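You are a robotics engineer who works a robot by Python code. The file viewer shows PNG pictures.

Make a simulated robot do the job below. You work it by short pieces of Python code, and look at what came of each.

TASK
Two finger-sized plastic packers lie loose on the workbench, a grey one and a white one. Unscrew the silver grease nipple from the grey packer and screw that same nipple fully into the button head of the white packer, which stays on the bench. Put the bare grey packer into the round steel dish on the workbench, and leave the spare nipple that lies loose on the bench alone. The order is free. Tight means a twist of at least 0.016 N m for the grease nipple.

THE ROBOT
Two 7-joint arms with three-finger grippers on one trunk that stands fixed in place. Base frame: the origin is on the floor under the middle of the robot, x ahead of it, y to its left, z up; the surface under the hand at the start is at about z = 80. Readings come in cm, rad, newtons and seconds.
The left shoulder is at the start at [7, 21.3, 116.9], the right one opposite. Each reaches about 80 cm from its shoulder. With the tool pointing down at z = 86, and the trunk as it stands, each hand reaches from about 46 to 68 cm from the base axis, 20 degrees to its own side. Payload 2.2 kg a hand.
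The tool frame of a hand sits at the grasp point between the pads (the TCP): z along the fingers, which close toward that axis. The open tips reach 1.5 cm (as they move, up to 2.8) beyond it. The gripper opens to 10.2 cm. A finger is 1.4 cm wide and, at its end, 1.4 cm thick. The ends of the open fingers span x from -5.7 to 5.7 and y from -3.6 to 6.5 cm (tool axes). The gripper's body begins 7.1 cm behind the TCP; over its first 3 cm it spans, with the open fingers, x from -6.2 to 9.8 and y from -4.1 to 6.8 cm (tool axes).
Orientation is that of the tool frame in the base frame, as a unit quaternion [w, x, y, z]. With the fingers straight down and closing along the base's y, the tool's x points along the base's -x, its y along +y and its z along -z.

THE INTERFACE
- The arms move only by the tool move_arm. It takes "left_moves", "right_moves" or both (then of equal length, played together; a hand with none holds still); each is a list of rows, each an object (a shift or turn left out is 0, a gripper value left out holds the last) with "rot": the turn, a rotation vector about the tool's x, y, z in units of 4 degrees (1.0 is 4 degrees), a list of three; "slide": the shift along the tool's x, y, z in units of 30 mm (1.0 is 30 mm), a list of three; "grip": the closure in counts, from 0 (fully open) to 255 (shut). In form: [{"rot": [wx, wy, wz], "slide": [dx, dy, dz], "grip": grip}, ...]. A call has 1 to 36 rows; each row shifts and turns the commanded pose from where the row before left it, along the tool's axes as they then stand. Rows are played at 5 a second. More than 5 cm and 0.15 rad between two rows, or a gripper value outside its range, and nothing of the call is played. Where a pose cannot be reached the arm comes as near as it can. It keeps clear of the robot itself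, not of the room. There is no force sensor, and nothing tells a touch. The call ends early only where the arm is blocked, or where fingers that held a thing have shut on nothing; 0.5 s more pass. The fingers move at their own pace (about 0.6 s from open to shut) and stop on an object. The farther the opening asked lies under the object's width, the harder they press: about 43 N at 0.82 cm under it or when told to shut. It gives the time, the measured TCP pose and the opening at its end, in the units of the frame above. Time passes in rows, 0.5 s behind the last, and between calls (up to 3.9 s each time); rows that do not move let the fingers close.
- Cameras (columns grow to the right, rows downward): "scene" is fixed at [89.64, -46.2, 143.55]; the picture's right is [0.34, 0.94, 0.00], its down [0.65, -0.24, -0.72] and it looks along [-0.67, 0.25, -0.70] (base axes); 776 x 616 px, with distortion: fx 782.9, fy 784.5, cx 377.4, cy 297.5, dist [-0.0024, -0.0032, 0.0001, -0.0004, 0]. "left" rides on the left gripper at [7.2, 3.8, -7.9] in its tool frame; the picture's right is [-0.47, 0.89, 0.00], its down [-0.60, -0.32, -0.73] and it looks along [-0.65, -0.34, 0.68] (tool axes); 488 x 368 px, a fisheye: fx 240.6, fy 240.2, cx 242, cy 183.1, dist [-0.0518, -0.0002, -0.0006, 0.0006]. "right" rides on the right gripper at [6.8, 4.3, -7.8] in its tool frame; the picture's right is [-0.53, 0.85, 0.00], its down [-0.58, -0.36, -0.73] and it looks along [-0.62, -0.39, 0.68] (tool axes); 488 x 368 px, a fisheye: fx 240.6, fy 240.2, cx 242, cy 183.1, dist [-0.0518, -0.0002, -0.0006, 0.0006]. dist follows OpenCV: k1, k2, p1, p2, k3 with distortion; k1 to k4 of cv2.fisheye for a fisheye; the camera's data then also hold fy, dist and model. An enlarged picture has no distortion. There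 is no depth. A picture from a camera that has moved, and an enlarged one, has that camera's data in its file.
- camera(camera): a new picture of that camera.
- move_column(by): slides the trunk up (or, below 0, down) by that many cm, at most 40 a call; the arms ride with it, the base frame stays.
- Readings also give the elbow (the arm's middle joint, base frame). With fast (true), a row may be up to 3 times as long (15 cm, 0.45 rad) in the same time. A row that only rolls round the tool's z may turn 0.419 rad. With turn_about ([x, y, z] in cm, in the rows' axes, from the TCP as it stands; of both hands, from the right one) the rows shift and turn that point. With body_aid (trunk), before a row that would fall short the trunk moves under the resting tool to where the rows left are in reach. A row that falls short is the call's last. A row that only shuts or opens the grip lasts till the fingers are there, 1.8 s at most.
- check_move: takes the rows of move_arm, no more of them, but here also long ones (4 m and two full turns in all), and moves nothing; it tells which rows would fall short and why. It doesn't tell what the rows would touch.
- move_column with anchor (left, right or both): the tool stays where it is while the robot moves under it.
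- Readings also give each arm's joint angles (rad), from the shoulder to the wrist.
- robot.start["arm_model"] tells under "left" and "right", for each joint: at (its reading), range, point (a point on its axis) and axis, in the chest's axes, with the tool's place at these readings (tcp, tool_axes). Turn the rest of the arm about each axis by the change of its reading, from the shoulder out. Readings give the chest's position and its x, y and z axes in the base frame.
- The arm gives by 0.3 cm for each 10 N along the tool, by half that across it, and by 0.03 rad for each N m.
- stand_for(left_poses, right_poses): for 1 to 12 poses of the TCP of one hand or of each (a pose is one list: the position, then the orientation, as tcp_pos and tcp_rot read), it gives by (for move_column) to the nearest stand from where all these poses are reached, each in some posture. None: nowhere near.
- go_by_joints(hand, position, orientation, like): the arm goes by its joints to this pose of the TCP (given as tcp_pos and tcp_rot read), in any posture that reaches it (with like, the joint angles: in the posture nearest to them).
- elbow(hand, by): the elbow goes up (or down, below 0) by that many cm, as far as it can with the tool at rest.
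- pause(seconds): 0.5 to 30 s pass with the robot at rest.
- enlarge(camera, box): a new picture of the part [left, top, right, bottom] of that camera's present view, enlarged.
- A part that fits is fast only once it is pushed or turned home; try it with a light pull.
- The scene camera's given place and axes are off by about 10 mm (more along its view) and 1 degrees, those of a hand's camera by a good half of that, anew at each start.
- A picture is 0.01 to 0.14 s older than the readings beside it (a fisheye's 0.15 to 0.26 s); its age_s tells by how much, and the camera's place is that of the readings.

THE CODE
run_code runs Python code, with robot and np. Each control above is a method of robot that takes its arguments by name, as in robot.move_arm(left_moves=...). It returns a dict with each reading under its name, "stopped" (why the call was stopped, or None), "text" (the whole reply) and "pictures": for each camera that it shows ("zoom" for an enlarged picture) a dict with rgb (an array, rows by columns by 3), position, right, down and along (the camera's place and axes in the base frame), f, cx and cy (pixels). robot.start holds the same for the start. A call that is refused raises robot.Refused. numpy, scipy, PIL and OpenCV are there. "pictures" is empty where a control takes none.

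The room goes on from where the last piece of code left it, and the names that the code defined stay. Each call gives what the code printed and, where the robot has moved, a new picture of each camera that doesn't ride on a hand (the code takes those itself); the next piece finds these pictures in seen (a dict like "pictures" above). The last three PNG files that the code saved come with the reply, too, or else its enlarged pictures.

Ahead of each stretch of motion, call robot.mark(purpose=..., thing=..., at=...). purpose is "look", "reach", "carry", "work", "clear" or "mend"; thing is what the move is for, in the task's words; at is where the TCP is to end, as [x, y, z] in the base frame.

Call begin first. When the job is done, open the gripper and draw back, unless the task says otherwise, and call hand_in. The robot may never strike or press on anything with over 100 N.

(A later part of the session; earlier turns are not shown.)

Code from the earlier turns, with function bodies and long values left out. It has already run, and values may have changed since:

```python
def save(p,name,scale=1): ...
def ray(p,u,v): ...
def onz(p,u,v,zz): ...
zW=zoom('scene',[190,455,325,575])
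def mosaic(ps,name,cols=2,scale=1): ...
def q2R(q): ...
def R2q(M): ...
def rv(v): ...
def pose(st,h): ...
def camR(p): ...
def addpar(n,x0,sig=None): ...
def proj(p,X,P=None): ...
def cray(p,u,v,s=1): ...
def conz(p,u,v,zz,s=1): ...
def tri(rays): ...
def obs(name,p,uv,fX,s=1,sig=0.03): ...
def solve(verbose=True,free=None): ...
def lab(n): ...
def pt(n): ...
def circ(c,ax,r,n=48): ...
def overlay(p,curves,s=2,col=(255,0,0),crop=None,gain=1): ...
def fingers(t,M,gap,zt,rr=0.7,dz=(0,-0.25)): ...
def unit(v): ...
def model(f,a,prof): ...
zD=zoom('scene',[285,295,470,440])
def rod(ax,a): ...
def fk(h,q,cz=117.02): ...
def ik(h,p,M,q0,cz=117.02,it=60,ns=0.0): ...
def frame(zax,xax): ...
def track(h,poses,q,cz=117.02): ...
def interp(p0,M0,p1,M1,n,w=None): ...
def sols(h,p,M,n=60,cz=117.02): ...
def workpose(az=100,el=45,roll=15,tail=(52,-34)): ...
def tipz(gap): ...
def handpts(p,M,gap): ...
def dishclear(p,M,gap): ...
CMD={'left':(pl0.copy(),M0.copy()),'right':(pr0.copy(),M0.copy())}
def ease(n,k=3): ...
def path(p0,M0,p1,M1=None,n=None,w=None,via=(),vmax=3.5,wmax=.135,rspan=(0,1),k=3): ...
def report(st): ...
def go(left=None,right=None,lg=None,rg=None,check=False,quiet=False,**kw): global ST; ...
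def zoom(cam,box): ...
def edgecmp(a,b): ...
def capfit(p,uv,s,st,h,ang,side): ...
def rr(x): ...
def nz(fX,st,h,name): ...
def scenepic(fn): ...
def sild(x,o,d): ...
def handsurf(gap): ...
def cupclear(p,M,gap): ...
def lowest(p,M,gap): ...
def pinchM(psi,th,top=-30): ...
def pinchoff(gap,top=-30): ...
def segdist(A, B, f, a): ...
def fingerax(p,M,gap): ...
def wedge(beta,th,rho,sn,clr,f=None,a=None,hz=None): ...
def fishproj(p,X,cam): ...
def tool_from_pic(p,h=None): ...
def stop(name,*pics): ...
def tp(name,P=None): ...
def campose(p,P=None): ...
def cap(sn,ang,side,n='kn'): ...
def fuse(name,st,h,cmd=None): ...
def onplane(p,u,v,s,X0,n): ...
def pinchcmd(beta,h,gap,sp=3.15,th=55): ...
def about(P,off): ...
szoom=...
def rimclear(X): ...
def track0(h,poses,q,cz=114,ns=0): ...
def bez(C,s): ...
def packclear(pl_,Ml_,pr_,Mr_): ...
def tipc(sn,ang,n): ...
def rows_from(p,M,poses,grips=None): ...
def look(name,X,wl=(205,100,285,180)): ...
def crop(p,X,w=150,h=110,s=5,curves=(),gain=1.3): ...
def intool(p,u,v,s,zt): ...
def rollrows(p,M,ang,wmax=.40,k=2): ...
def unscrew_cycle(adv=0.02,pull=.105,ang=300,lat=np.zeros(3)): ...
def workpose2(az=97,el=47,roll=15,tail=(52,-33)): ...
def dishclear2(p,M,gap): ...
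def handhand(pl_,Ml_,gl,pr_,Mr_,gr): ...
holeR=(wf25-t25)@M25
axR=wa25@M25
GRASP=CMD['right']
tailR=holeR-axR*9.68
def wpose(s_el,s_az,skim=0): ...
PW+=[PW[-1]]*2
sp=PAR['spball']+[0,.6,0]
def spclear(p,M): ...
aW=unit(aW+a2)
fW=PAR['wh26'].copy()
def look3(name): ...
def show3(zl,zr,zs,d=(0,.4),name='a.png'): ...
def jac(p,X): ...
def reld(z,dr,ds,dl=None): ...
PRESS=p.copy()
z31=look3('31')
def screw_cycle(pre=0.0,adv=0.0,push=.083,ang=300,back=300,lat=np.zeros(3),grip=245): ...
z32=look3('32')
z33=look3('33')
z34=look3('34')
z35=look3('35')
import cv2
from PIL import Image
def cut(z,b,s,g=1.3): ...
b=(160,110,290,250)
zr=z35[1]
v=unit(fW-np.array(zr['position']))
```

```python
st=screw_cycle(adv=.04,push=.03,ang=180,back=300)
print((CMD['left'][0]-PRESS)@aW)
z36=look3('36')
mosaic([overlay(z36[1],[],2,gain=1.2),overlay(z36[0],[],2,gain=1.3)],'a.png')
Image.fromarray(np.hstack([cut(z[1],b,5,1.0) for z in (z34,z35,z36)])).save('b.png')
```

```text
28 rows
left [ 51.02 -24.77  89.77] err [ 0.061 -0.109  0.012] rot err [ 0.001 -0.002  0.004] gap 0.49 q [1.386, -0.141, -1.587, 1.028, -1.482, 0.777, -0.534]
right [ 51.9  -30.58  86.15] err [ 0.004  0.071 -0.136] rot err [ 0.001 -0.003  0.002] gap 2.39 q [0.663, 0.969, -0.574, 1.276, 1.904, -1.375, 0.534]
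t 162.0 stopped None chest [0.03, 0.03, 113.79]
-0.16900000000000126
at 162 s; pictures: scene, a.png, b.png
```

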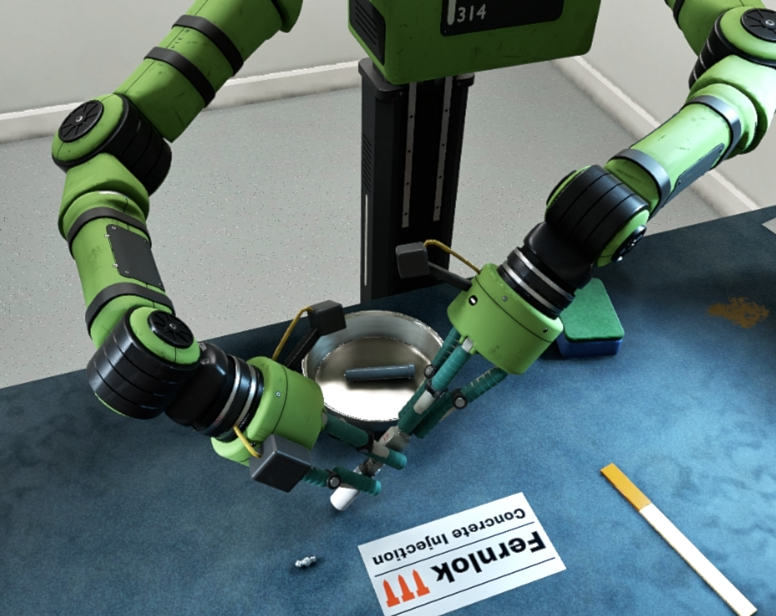

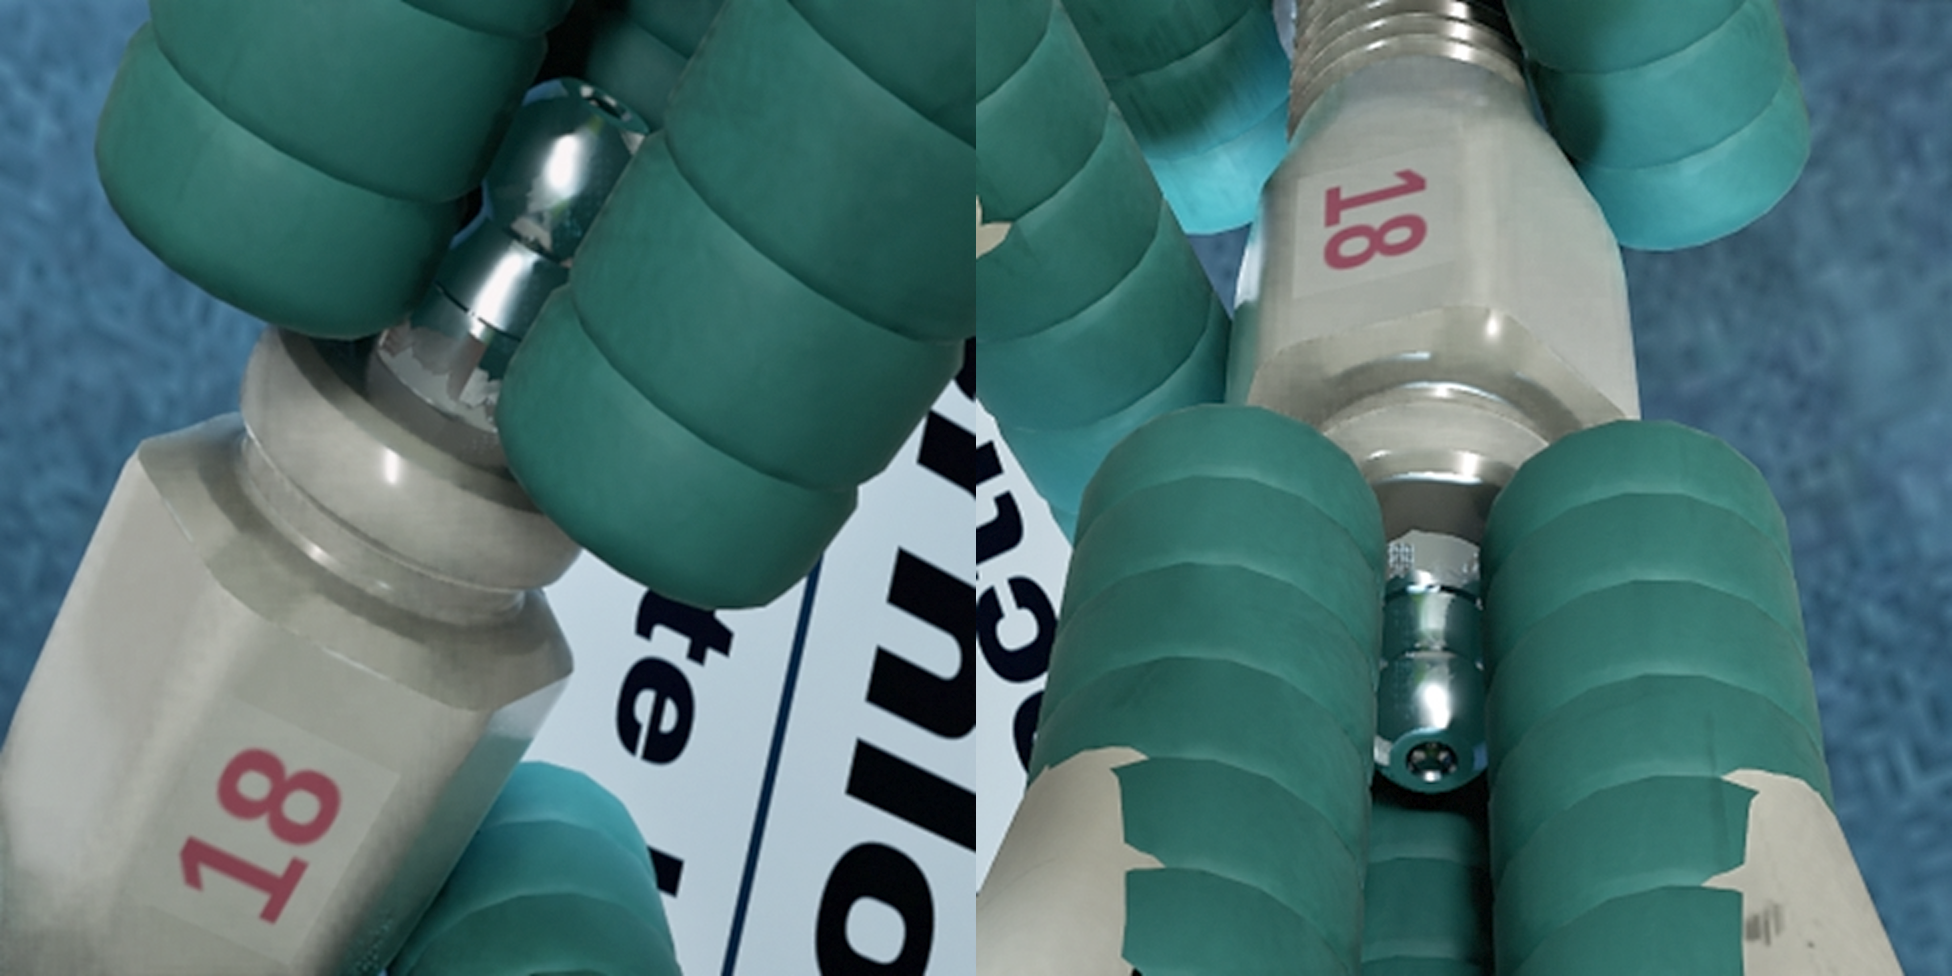

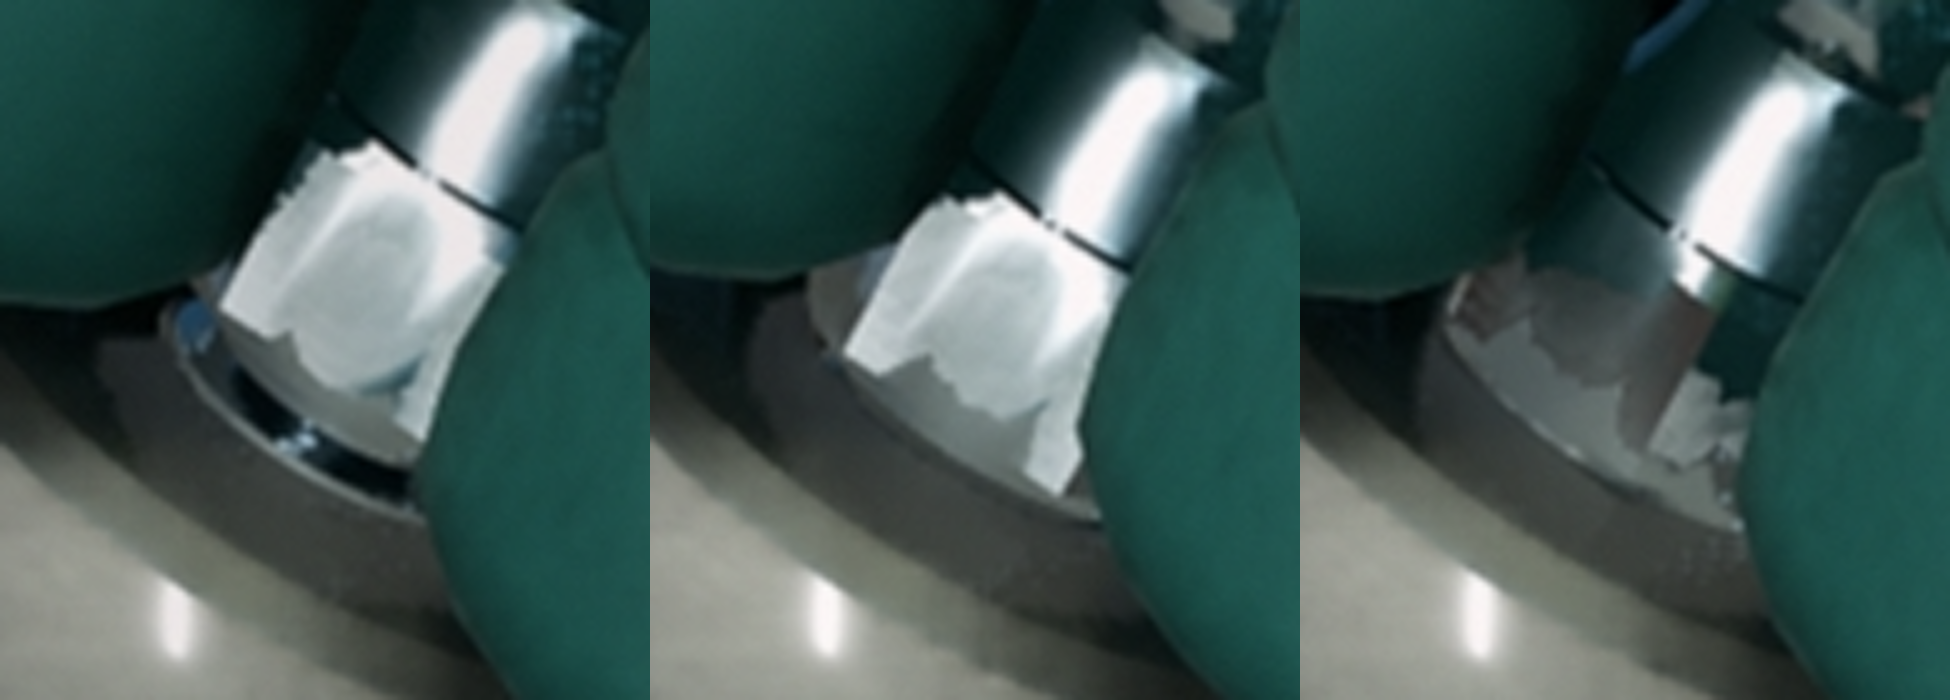

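```python
def g8(z): return cv2.cvtColor(z['rgb'],cv2.COLOR_RGB2GRAY).astype(np.float32)
def shift(za,zb,box,s=18,U=6):
    A=g8(za)[box[1]:box[3],box[0]:box[2]];B=g8(zb)[box[1]-s:box[3]+s,box[0]-s:box[2]+s]
    A=cv2.resize(A,None,fx=U,fy=U,interpolation=cv2.INTER_CUBIC);B=cv2.resize(B,None,fx=U,fy=U,interpolation=cv2.INTER_CUBIC)
    r=cv2.matchTemplate(B,A,cv2.TM_CCOEFF_NORMED);_,m,_,l=cv2.minMaxLoc(r)
    return np.array(l)/U-s,round(m,3)
Z=[z31,z32,z33,z34,z35,z36]
c=np.array([278,98.])
for a_,b_ in zip(Z[:-1],Z[1:]):
    bx=[int(c[0]-16),int(c[1]-22),int(c[0]+16),int(c[1]+18)]
    d,m=shift(a_[1],b_[1],bx);c=c+d
    d2,m2=shift(a_[1],b_[1],(115,205,190,300));d3,m3=shift(a_[1],b_[1],(90,370,185,465))
    print('nipple',d,np.linalg.norm(d).round(2),m,' button',d2,m2,' label',d3,m3)
b2=(170,20,340,250)
Image.fromarray(np.hstack([cut(z[1],b2,5,1.3) for z in (z35,z36)])).save('a.png')
b3=(185,240,270,410)
Image.fromarray(np.hstack([cut(z[0],b3,6,1.3) for z in (z33,z34,z35,z36)])).save('b.png')
```

```text
nipple [-6.667  8.167] 10.54 0.997  button [ 0.333 -2.5  ] 0.981  label [-0.333 -2.667] 0.994
nipple [-5.333 10.667] 11.93 0.998  button [ 0.    -0.167] 0.996  label [-0.167 -0.333] 0.999
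nipple [-6.167  9.833] 11.61 0.997  button [0.167 0.167] 0.975  label [0. 0.] 0.999
nipple [-5.333 10.5  ] 11.78 0.998  button [ 0.    -0.667] 0.988  label [ 0.    -0.667] 0.998
nipple [-2.5    3.167] 4.03 0.996  button [ 0.333 -0.333] 0.974  label [-6.  -2.5] 0.971
at 162 s; pictures: a.png
```

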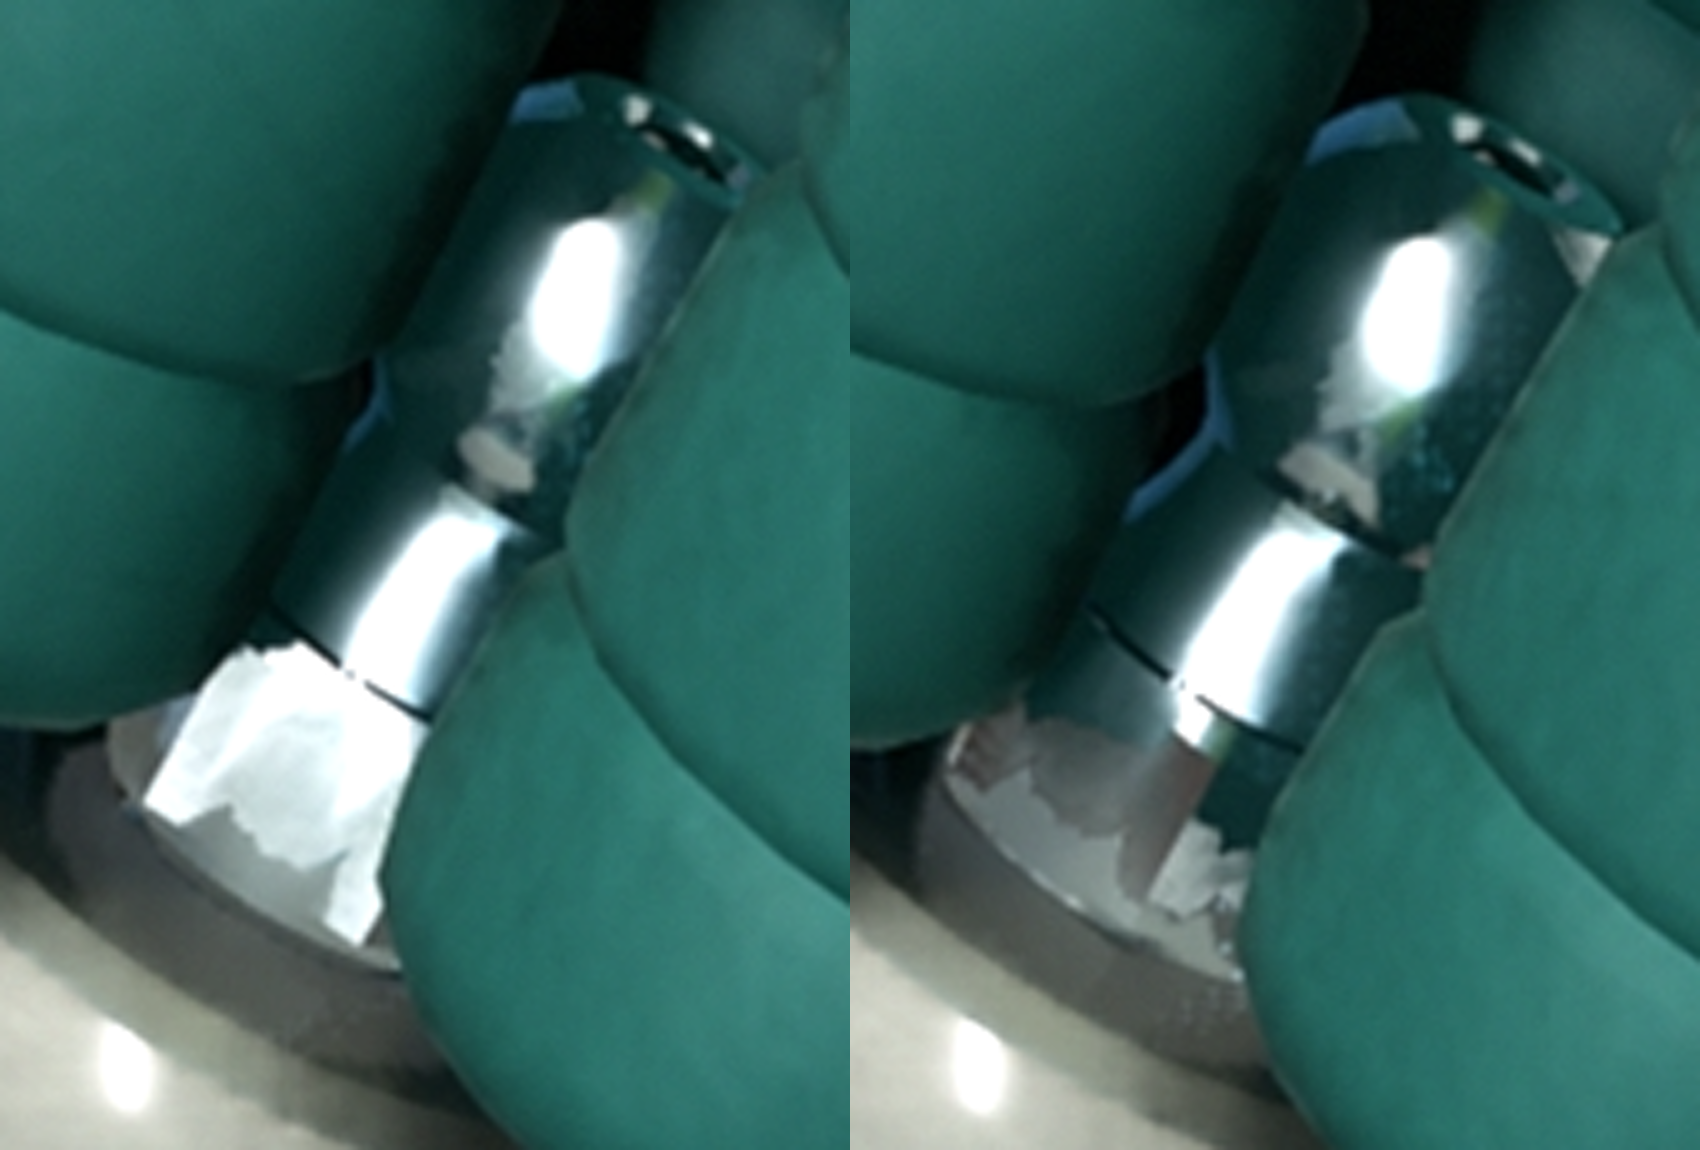

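```python
print(GRASP, holeR, axR, tailR)
print(CMD['right'][0],PW[-1][0],np.abs(CMD['right'][1]-PW[-1][1]).max())
for p,M in PW:
    print(p.round(2),'hole',(p+M@holeR).round(2),'tail',(p+M@tailR).round(2),'sp',np.round(spclear(p,M),2))
```

```text
(array([ 50.82 , -41.889,  82.931]), array([[ 0.581,  0.814, -0.   ],
       [ 0.814, -0.581,  0.   ],
       [-0.   ,  0.   , -1.   ]])) [2.728 3.044 1.844] [ 0.531  0.847 -0.011] [-2.412 -5.158  1.948]
[ 51.896 -30.651  86.286] [ 51.896 -30.651  86.286] 0.0
[ 50.78 -41.89  83.08] hole [ 54.88 -41.44  81.31] tail [ 45.22 -40.85  81.02] sp 2.0
[ 50.7  -41.88  83.28] hole [ 54.86 -41.44  81.67] tail [ 45.22 -40.85  81.02] sp 2.1
[ 50.57 -41.87  83.58] hole [ 54.81 -41.44  82.2 ] tail [ 45.22 -40.85  81.02] sp 2.4
[ 50.47 -41.63  83.97] hole [ 54.8  -41.1   82.91] tail [ 45.31 -40.75  81.01] sp 2.4
[ 50.45 -41.17  84.35] hole [ 54.82 -40.45  83.6 ] tail [ 45.49 -40.54  81.  ] sp 2.4
[ 50.49 -40.51  84.7 ] hole [ 54.84 -39.5   84.28] tail [ 45.76 -40.22  80.99] sp 2.5
[ 50.56 -39.67  85.04] hole [ 54.83 -38.28  84.93] tail [ 46.12 -39.81  80.98] sp 2.7
[ 50.65 -38.69  85.34] hole [ 54.74 -36.85  85.56] tail [ 46.58 -39.28  80.96] sp 3.1
[ 50.68 -37.8   85.62] hole [ 54.51 -35.53  86.16] tail [ 47.03 -38.76  80.93] sp 3.7
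[ 50.66 -37.01  85.87] hole [ 54.18 -34.36  86.72] tail [ 47.48 -38.24  80.91] sp 4.0
[ 50.62 -36.32  86.07] hole [ 53.77 -33.36  87.25] tail [ 47.93 -37.71  80.87] sp 4.1
[ 50.65 -35.68  86.21] hole [ 53.41 -32.44  87.61] tail [ 48.38 -37.19  80.84] sp 4.0
[ 50.75 -35.04  86.29] hole [ 53.11 -31.56  87.84] tail [ 48.84 -36.66  80.82] sp 4.0
[ 50.91 -34.38  86.32] hole [ 52.86 -30.68  87.95] tail [ 49.29 -36.14  80.8 ] sp 4.1
[ 51.11 -33.66  86.32] hole [ 52.65 -29.78  87.95] tail [ 49.74 -35.62  80.8 ] sp 4.4
[ 51.29 -32.99  86.32] hole [ 52.4  -28.95  87.94] tail [ 50.19 -35.09  80.79] sp 4.5
[ 51.46 -32.34  86.31] hole [ 52.12 -28.22  87.93] tail [ 50.64 -34.57  80.78] sp 4.3
[ 51.61 -31.74  86.31] hole [ 51.82 -27.56  87.92] tail [ 51.1  -34.05  80.77] sp 4.2
[ 51.73 -31.29  86.3 ] hole [ 51.58 -27.1   87.91] tail [ 51.46 -33.63  80.76] sp 4.2
[ 51.81 -30.96  86.29] hole [ 51.39 -26.8   87.9 ] tail [ 51.73 -33.31  80.75] sp 4.2
[ 51.87 -30.75  86.29] hole [ 51.27 -26.61  87.9 ] tail [ 51.91 -33.1   80.75] sp 4.2
[ 51.9  -30.65  86.29] hole [ 51.2  -26.52  87.9 ] tail [ 52.   -33.    80.75] sp 4.2
[ 51.9  -30.65  86.29] hole [ 51.2  -26.52  87.9 ] tail [ 52.   -33.    80.75] sp 4.2
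[ 51.9  -30.65  86.29] hole [ 51.2  -26.52  87.9 ] tail [ 52.   -33.    80.75] sp 4.2
at 162 s; pictures: none, as the robot has not moved
```

```python
p,M=CMD['left'];pe=p+aW*13+np.array([0,3,0.])
Pw=path(p,M,pe,M,via=[p+aW*7],vmax=2.6)
P=[(p,M)]+Pw
dist=[np.linalg.norm(q-p) for q,_ in Pw]
G=[214]+[None if d<2.5 else max(60,214-(d-2.0)*14) for d in dist]
print(np.round(dist,1),G)
ck=go(left=P,lg=G,check=True);print(ck)
assert ck.startswith('every')
robot.mark(purpose='clear',thing='silver grease nipple',at=[float(x) for x in pe])
st=go(left=P,lg=G)
zr37=zoom('right',(228,62,308,142));zs37=szoom(fW,130)
Image.fromarray(np.hstack([cut(zr37,(0,0,488,488),2,1.1),cut(zs37,(266,186,510,430),4,1.0)])).save('a.png')
print(shift(z36[1],zr37,(90,370,185,465)),shift(z36[1],zr37,(115,205,190,300)))
```

```text
[ 0.5  1.5  3.   5.1  7.3  9.5 11.7 13.4 14.6 15.2] [214, None, None, np.float64(199.32570654880857), np.float64(170.08370342041866), np.float64(140.16110795495496), np.float64(109.51998335170866), np.float64(78.12416618416867), 60, 60, 60]
every row is in reach
left [ 49.68 -12.93  99.33] err [-0.203  0.014 -0.012] rot err [0.001 0.001 0.005] gap 7.58 q [1.557, 0.284, -1.51, 1.55, -1.433, 0.901, -0.382]
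right [ 51.9  -30.56  86.15] err [ 0.004  0.091 -0.136] rot err [-0.001 -0.     0.001] gap 2.39 q [0.667, 0.967, -0.576, 1.274, 1.902, -1.379, 0.536]
t 164.9 stopped None chest [0.03, 0.04, 113.79]
(array([0.167, 0.   ]), 0.999) (array([ 17.333, -18.   ]), 0.578)
at 165 s; pictures: scene, a.png
```

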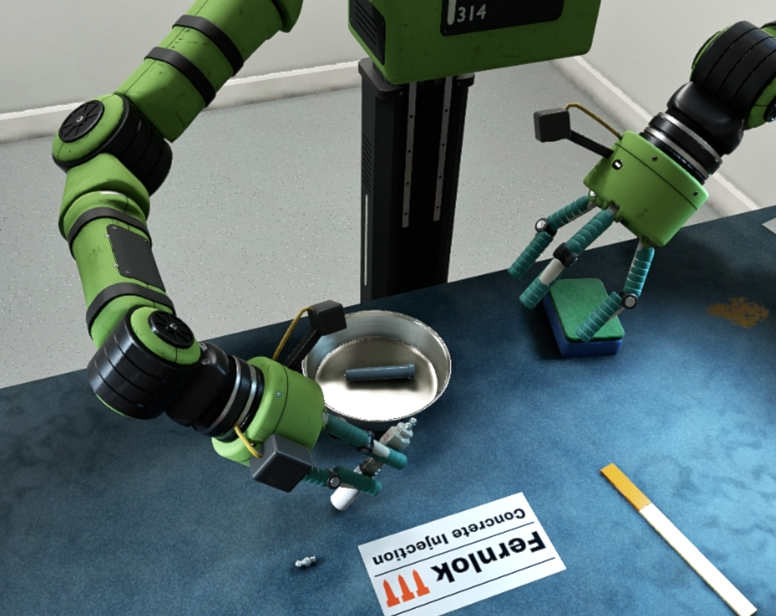

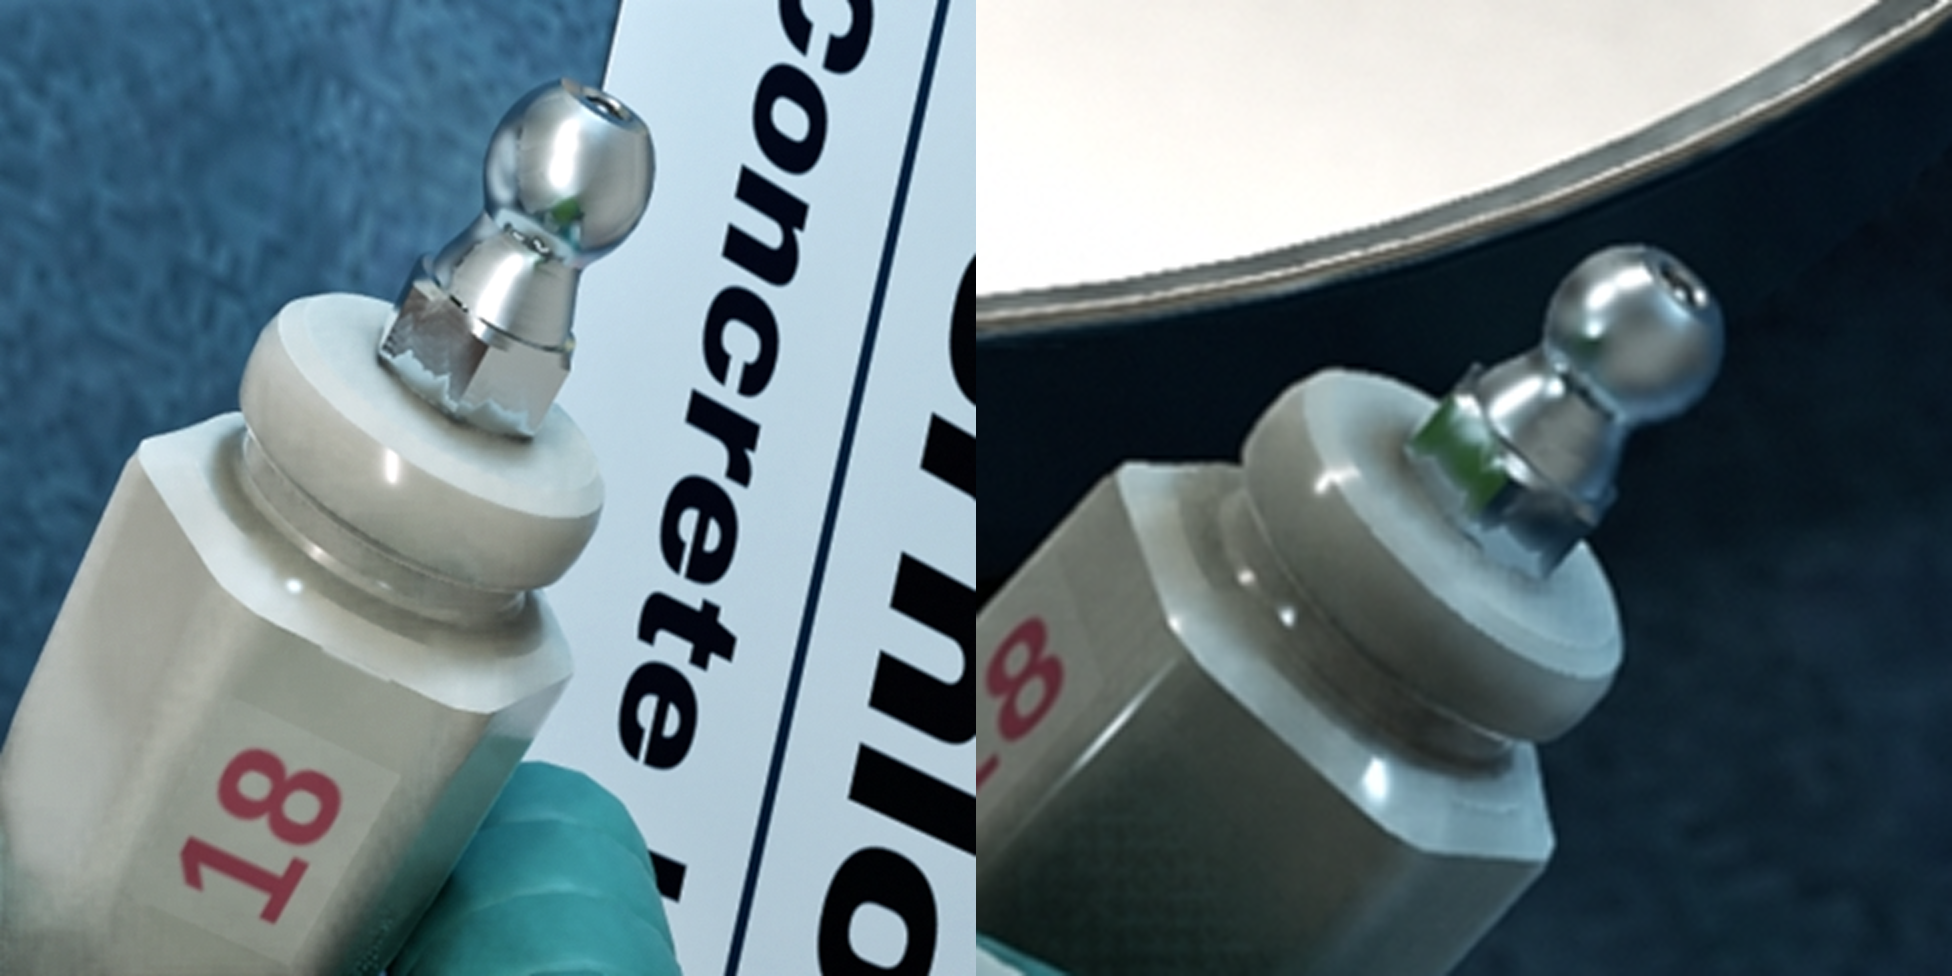

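```python
PB=[PW[i] for i in range(20,-1,-1)]+[(GRASP[0]+np.array([0,0,.03]),GRASP[1])]*2
tipR=holeR+axR*1.25
print('tip-spare',[round(float(np.linalg.norm(p+M@tipR-sp)),1) for p,M in PB],sp)
pG,MG=PB[-1]
for gap in (2.6,4,5.2):
    X=np.vstack([pG+v@MG.T for v in handsurf(gap).values()]);print(gap,np.linalg.norm(X-sp,axis=1).min().round(2),X[:,2].min().round(2),dishclear2(pG,MG,gap))
ck=go(right=PB,check=True);print(ck)
assert ck.startswith('every')
robot.mark(purpose='carry',thing='white packer',at=[float(x) for x in pG])
st=go(right=PB)
zs38=zoom('scene',(190,455,325,575));zr38=robot.camera(camera='right')['pictures']['right']
mosaic([overlay(zs38,[],1),overlay(zr38,[],2)],'a.png')
```

```text
tip-spare [15.3, 15.1, 14.8, 14.3, 13.7, 13.1, 12.4, 11.7, 10.9, 10.1, 9.1, 8.0, 6.8, 5.8, 5.0, 4.7, 4.6, 4.5, 4.5, 4.2, 4.1, 4.1, 4.1] [ 56.375 -37.489  80.475]
2.6 5.19 80.37 {'fin': 0.24, 'kn': 4.28, 'prox': 5.04, 'body': 10.33, 'box': 10.83, 'cam': 9.93}
4 4.87 80.37 {'fin': 0.24, 'kn': 4.28, 'prox': 5.04, 'body': 10.33, 'box': 10.83, 'cam': 9.93}
5.2 4.66 80.45 {'fin': 0.31, 'kn': 4.35, 'prox': 5.11, 'body': 10.33, 'box': 10.83, 'cam': 9.93}
every row is in reach
left [ 49.69 -12.94  99.32] err [-0.193  0.004 -0.022] rot err [0.001 0.001 0.003] gap 7.58 q [1.557, 0.284, -1.51, 1.55, -1.431, 0.902, -0.382]
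right [ 50.98 -42.    82.94] err [ 0.16  -0.111 -0.021] rot err [-0.002  0.004  0.004] gap 2.39 q [0.86, 0.934, -0.74, 1.312, 1.124, -1.676, 2.374]
t 169.8 stopped None chest [0.04, 0.03, 113.8]
at 170 s; pictures: scene, a.png
```

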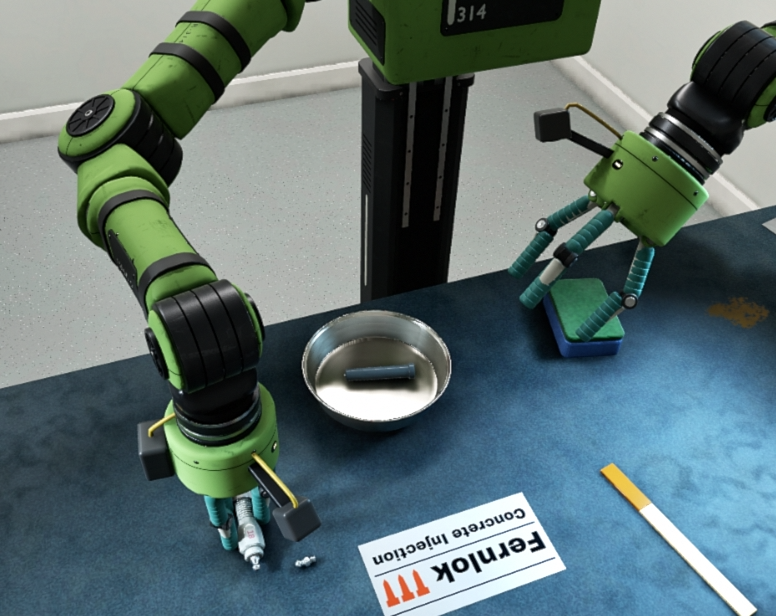

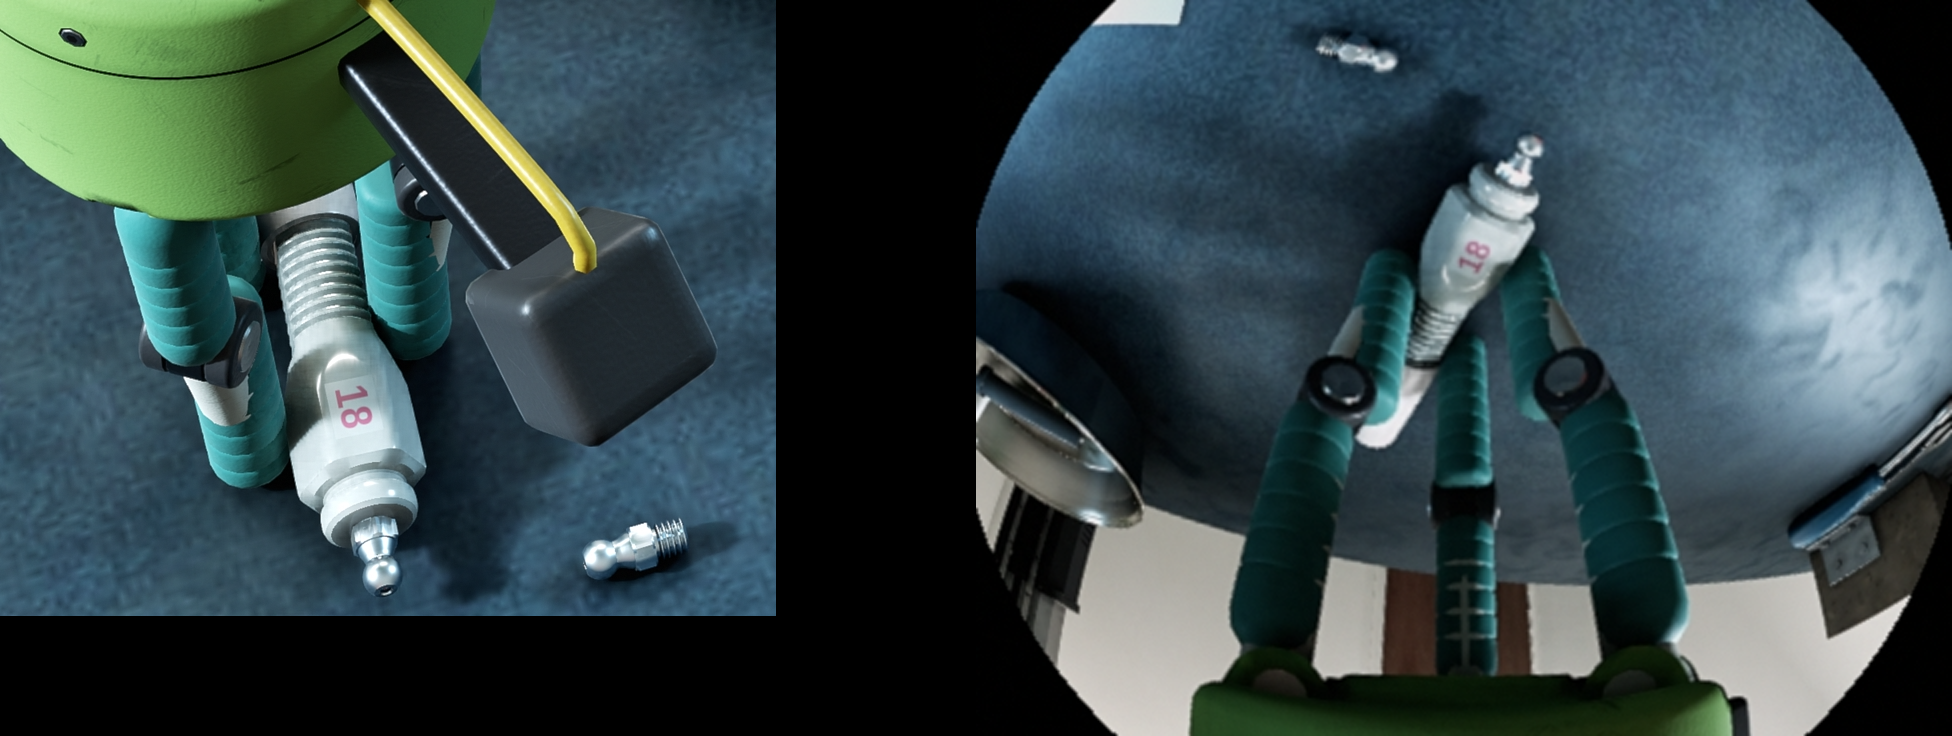

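```python
p,M=CMD['right'];pe=p+np.array([-3,-2,15.])
Pw=path(p,M,pe,M,via=[p+np.array([0,0,9.])],vmax=2.6)
P=[(p,M)]*2+Pw
dist=[np.linalg.norm(q-p) for q,_ in Pw]
G=[184,150]+[max(60,135-d*9) for d in dist]
ck=go(right=P,rg=G,check=True);print(ck)
assert ck.startswith('every')
robot.mark(purpose='clear',thing='white packer',at=[float(x) for x in pe])
st=go(right=P,rg=G)
zW2=zoom('scene',(190,455,325,575));zD2=zoom('scene',(285,295,470,440))
Image.fromarray(np.vstack([np.hstack([zW['rgb'],zW2['rgb']]),np.hstack([zD['rgb'],zD2['rgb']])])).save('a.png')
s0=robot.start['pictures']['scene']['rgb'];s1=robot.camera(camera='scene')['pictures']['scene']['rgb']
Image.fromarray(np.hstack([s0,s1])).save('b.png')
```

```text
every row is in reach
left [ 49.67 -12.94  99.33] err [-0.213  0.004 -0.012] rot err [0.001 0.001 0.003] gap 7.58 q [1.555, 0.284, -1.511, 1.55, -1.433, 0.901, -0.384]
right [ 47.85 -43.93  97.91] err [ 0.03  -0.041 -0.051] rot err [-0.002  0.004  0.004] gap 7.64 q [1.215, 1.129, -0.88, 1.47, 1.37, -1.916, 2.44]
t 172.7 stopped None chest [0.04, -0.11, 113.86]
at 173 s; pictures: scene, a.png, b.png
```

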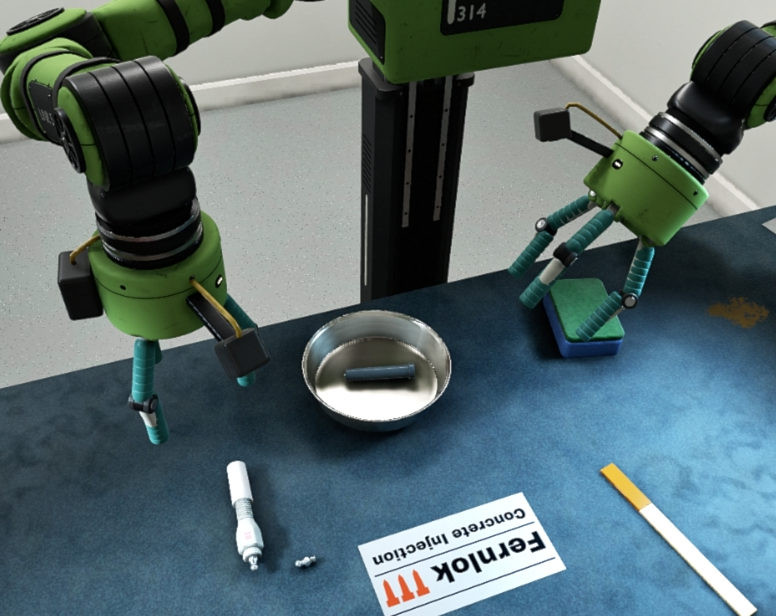

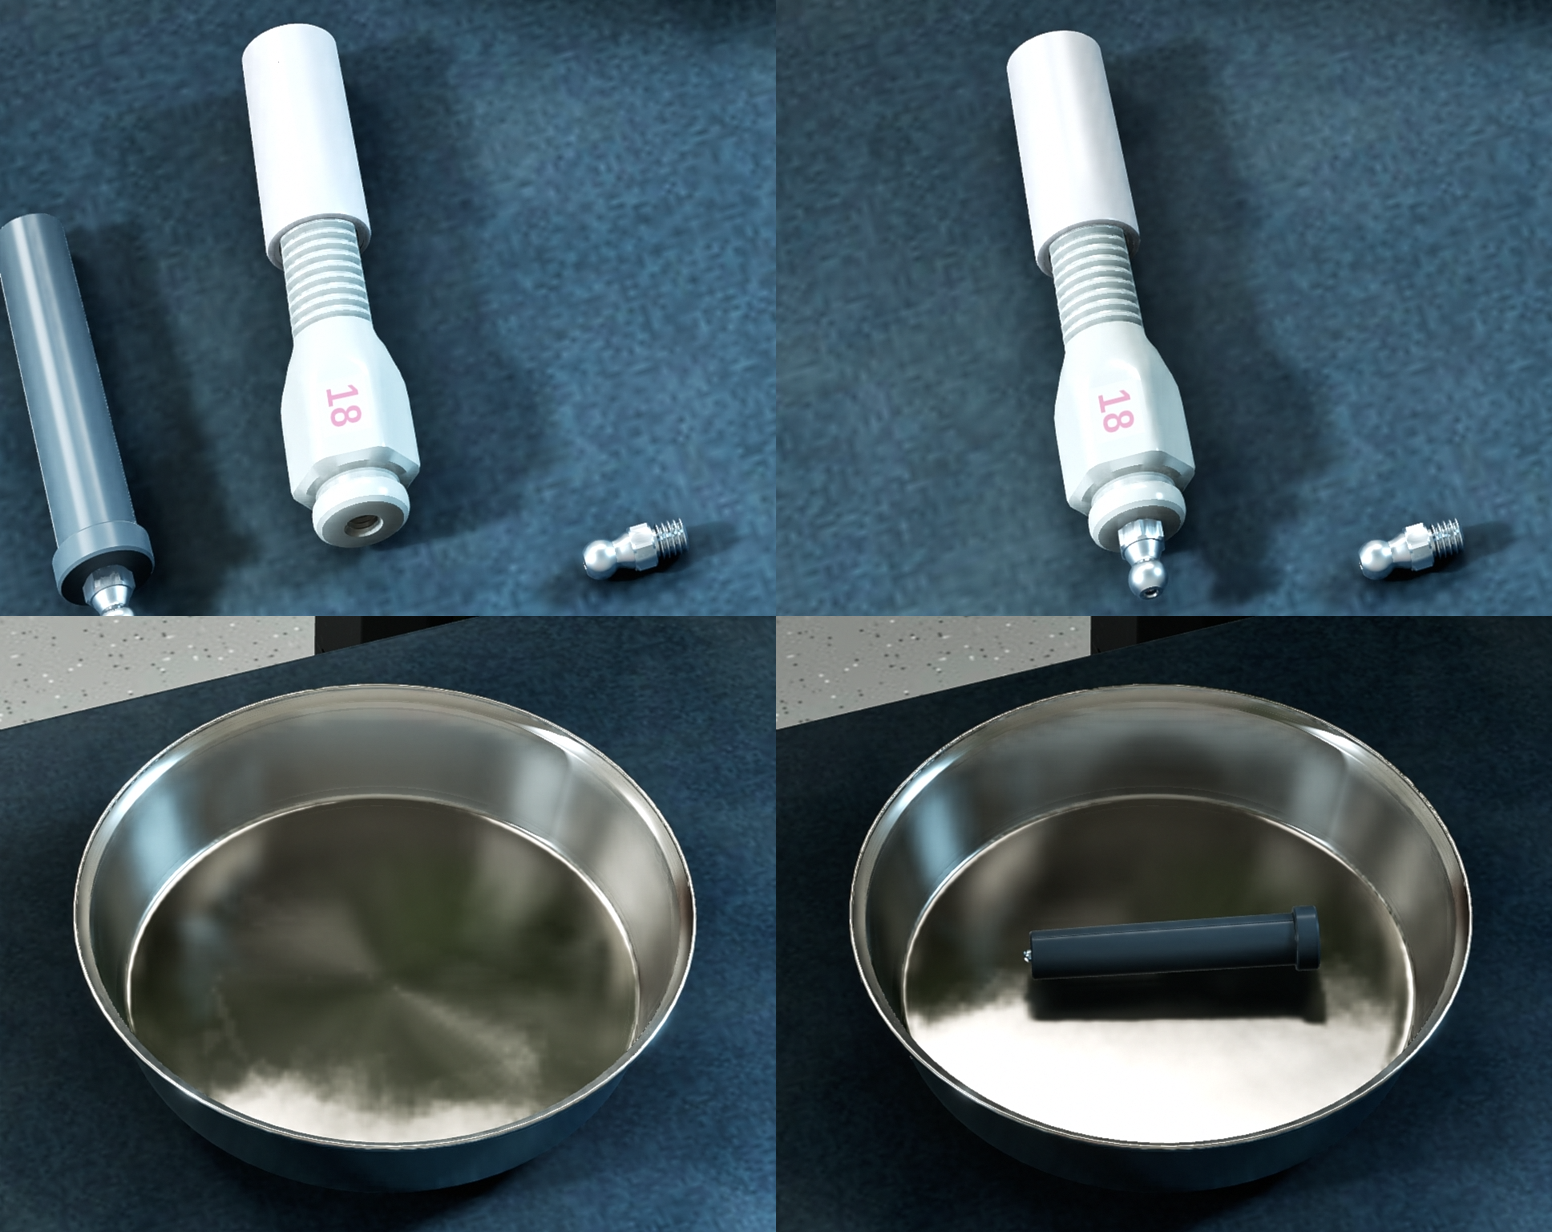

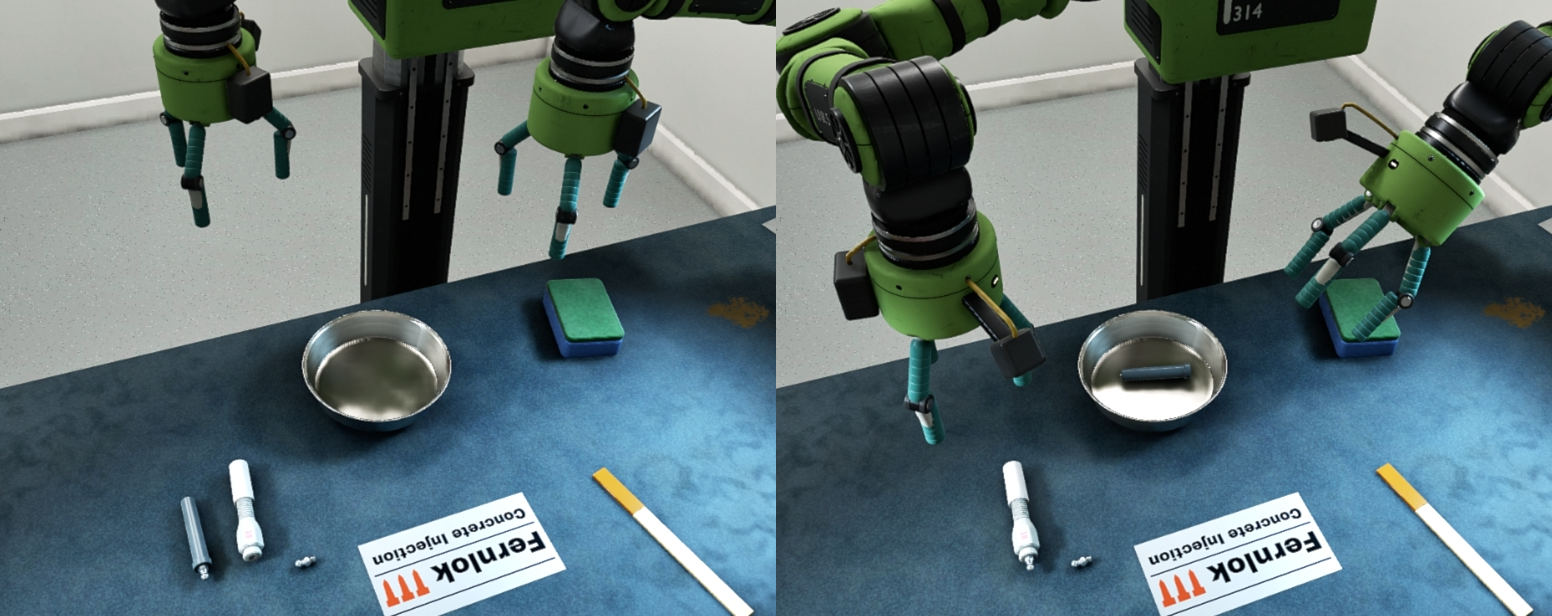

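```python
za=zoom('scene',(200,510,320,606))
zr=robot.camera(camera='right')['pictures']['right'];zl=robot.camera(camera='left')['pictures']['left']
Image.fromarray(np.hstack([cut(za,(220,180,465,425),3,1.0),np.vstack([zr['rgb'],zl['rgb']])[:735]])).save('a.png')
```

```text
at 173 s; pictures: a.png
```

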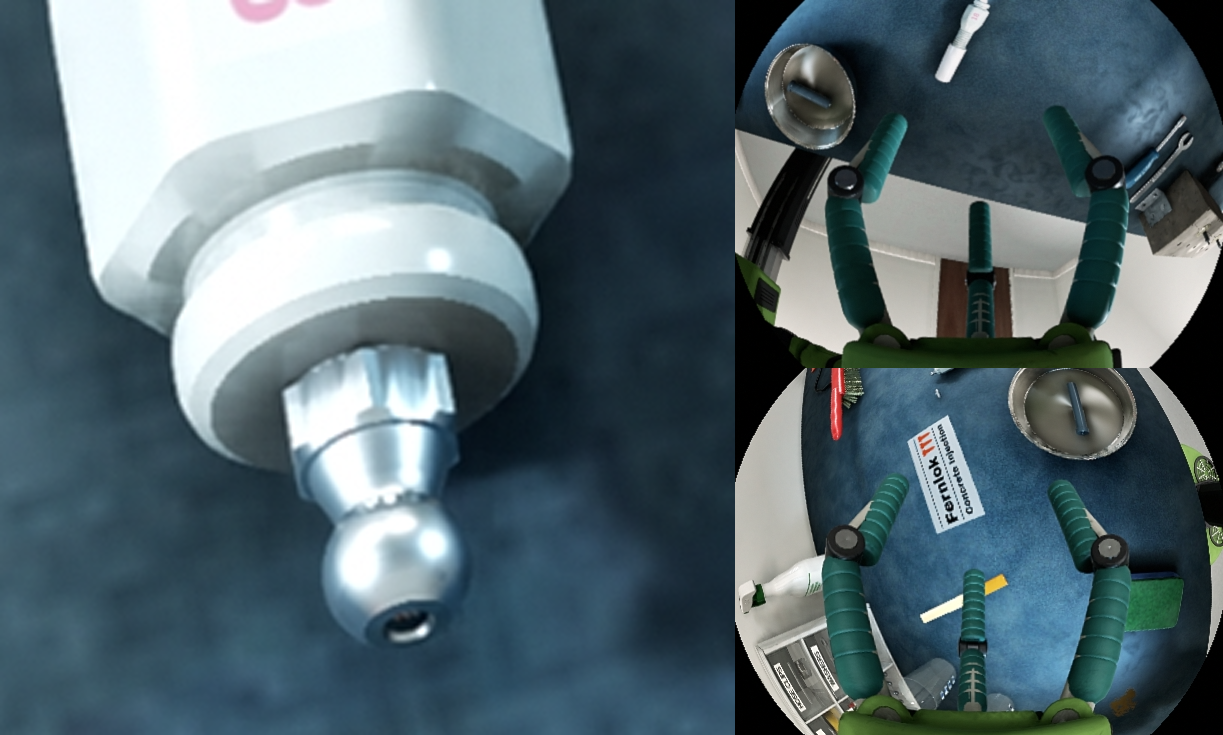

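Request:
hand_in()

```text
Handed in.
```

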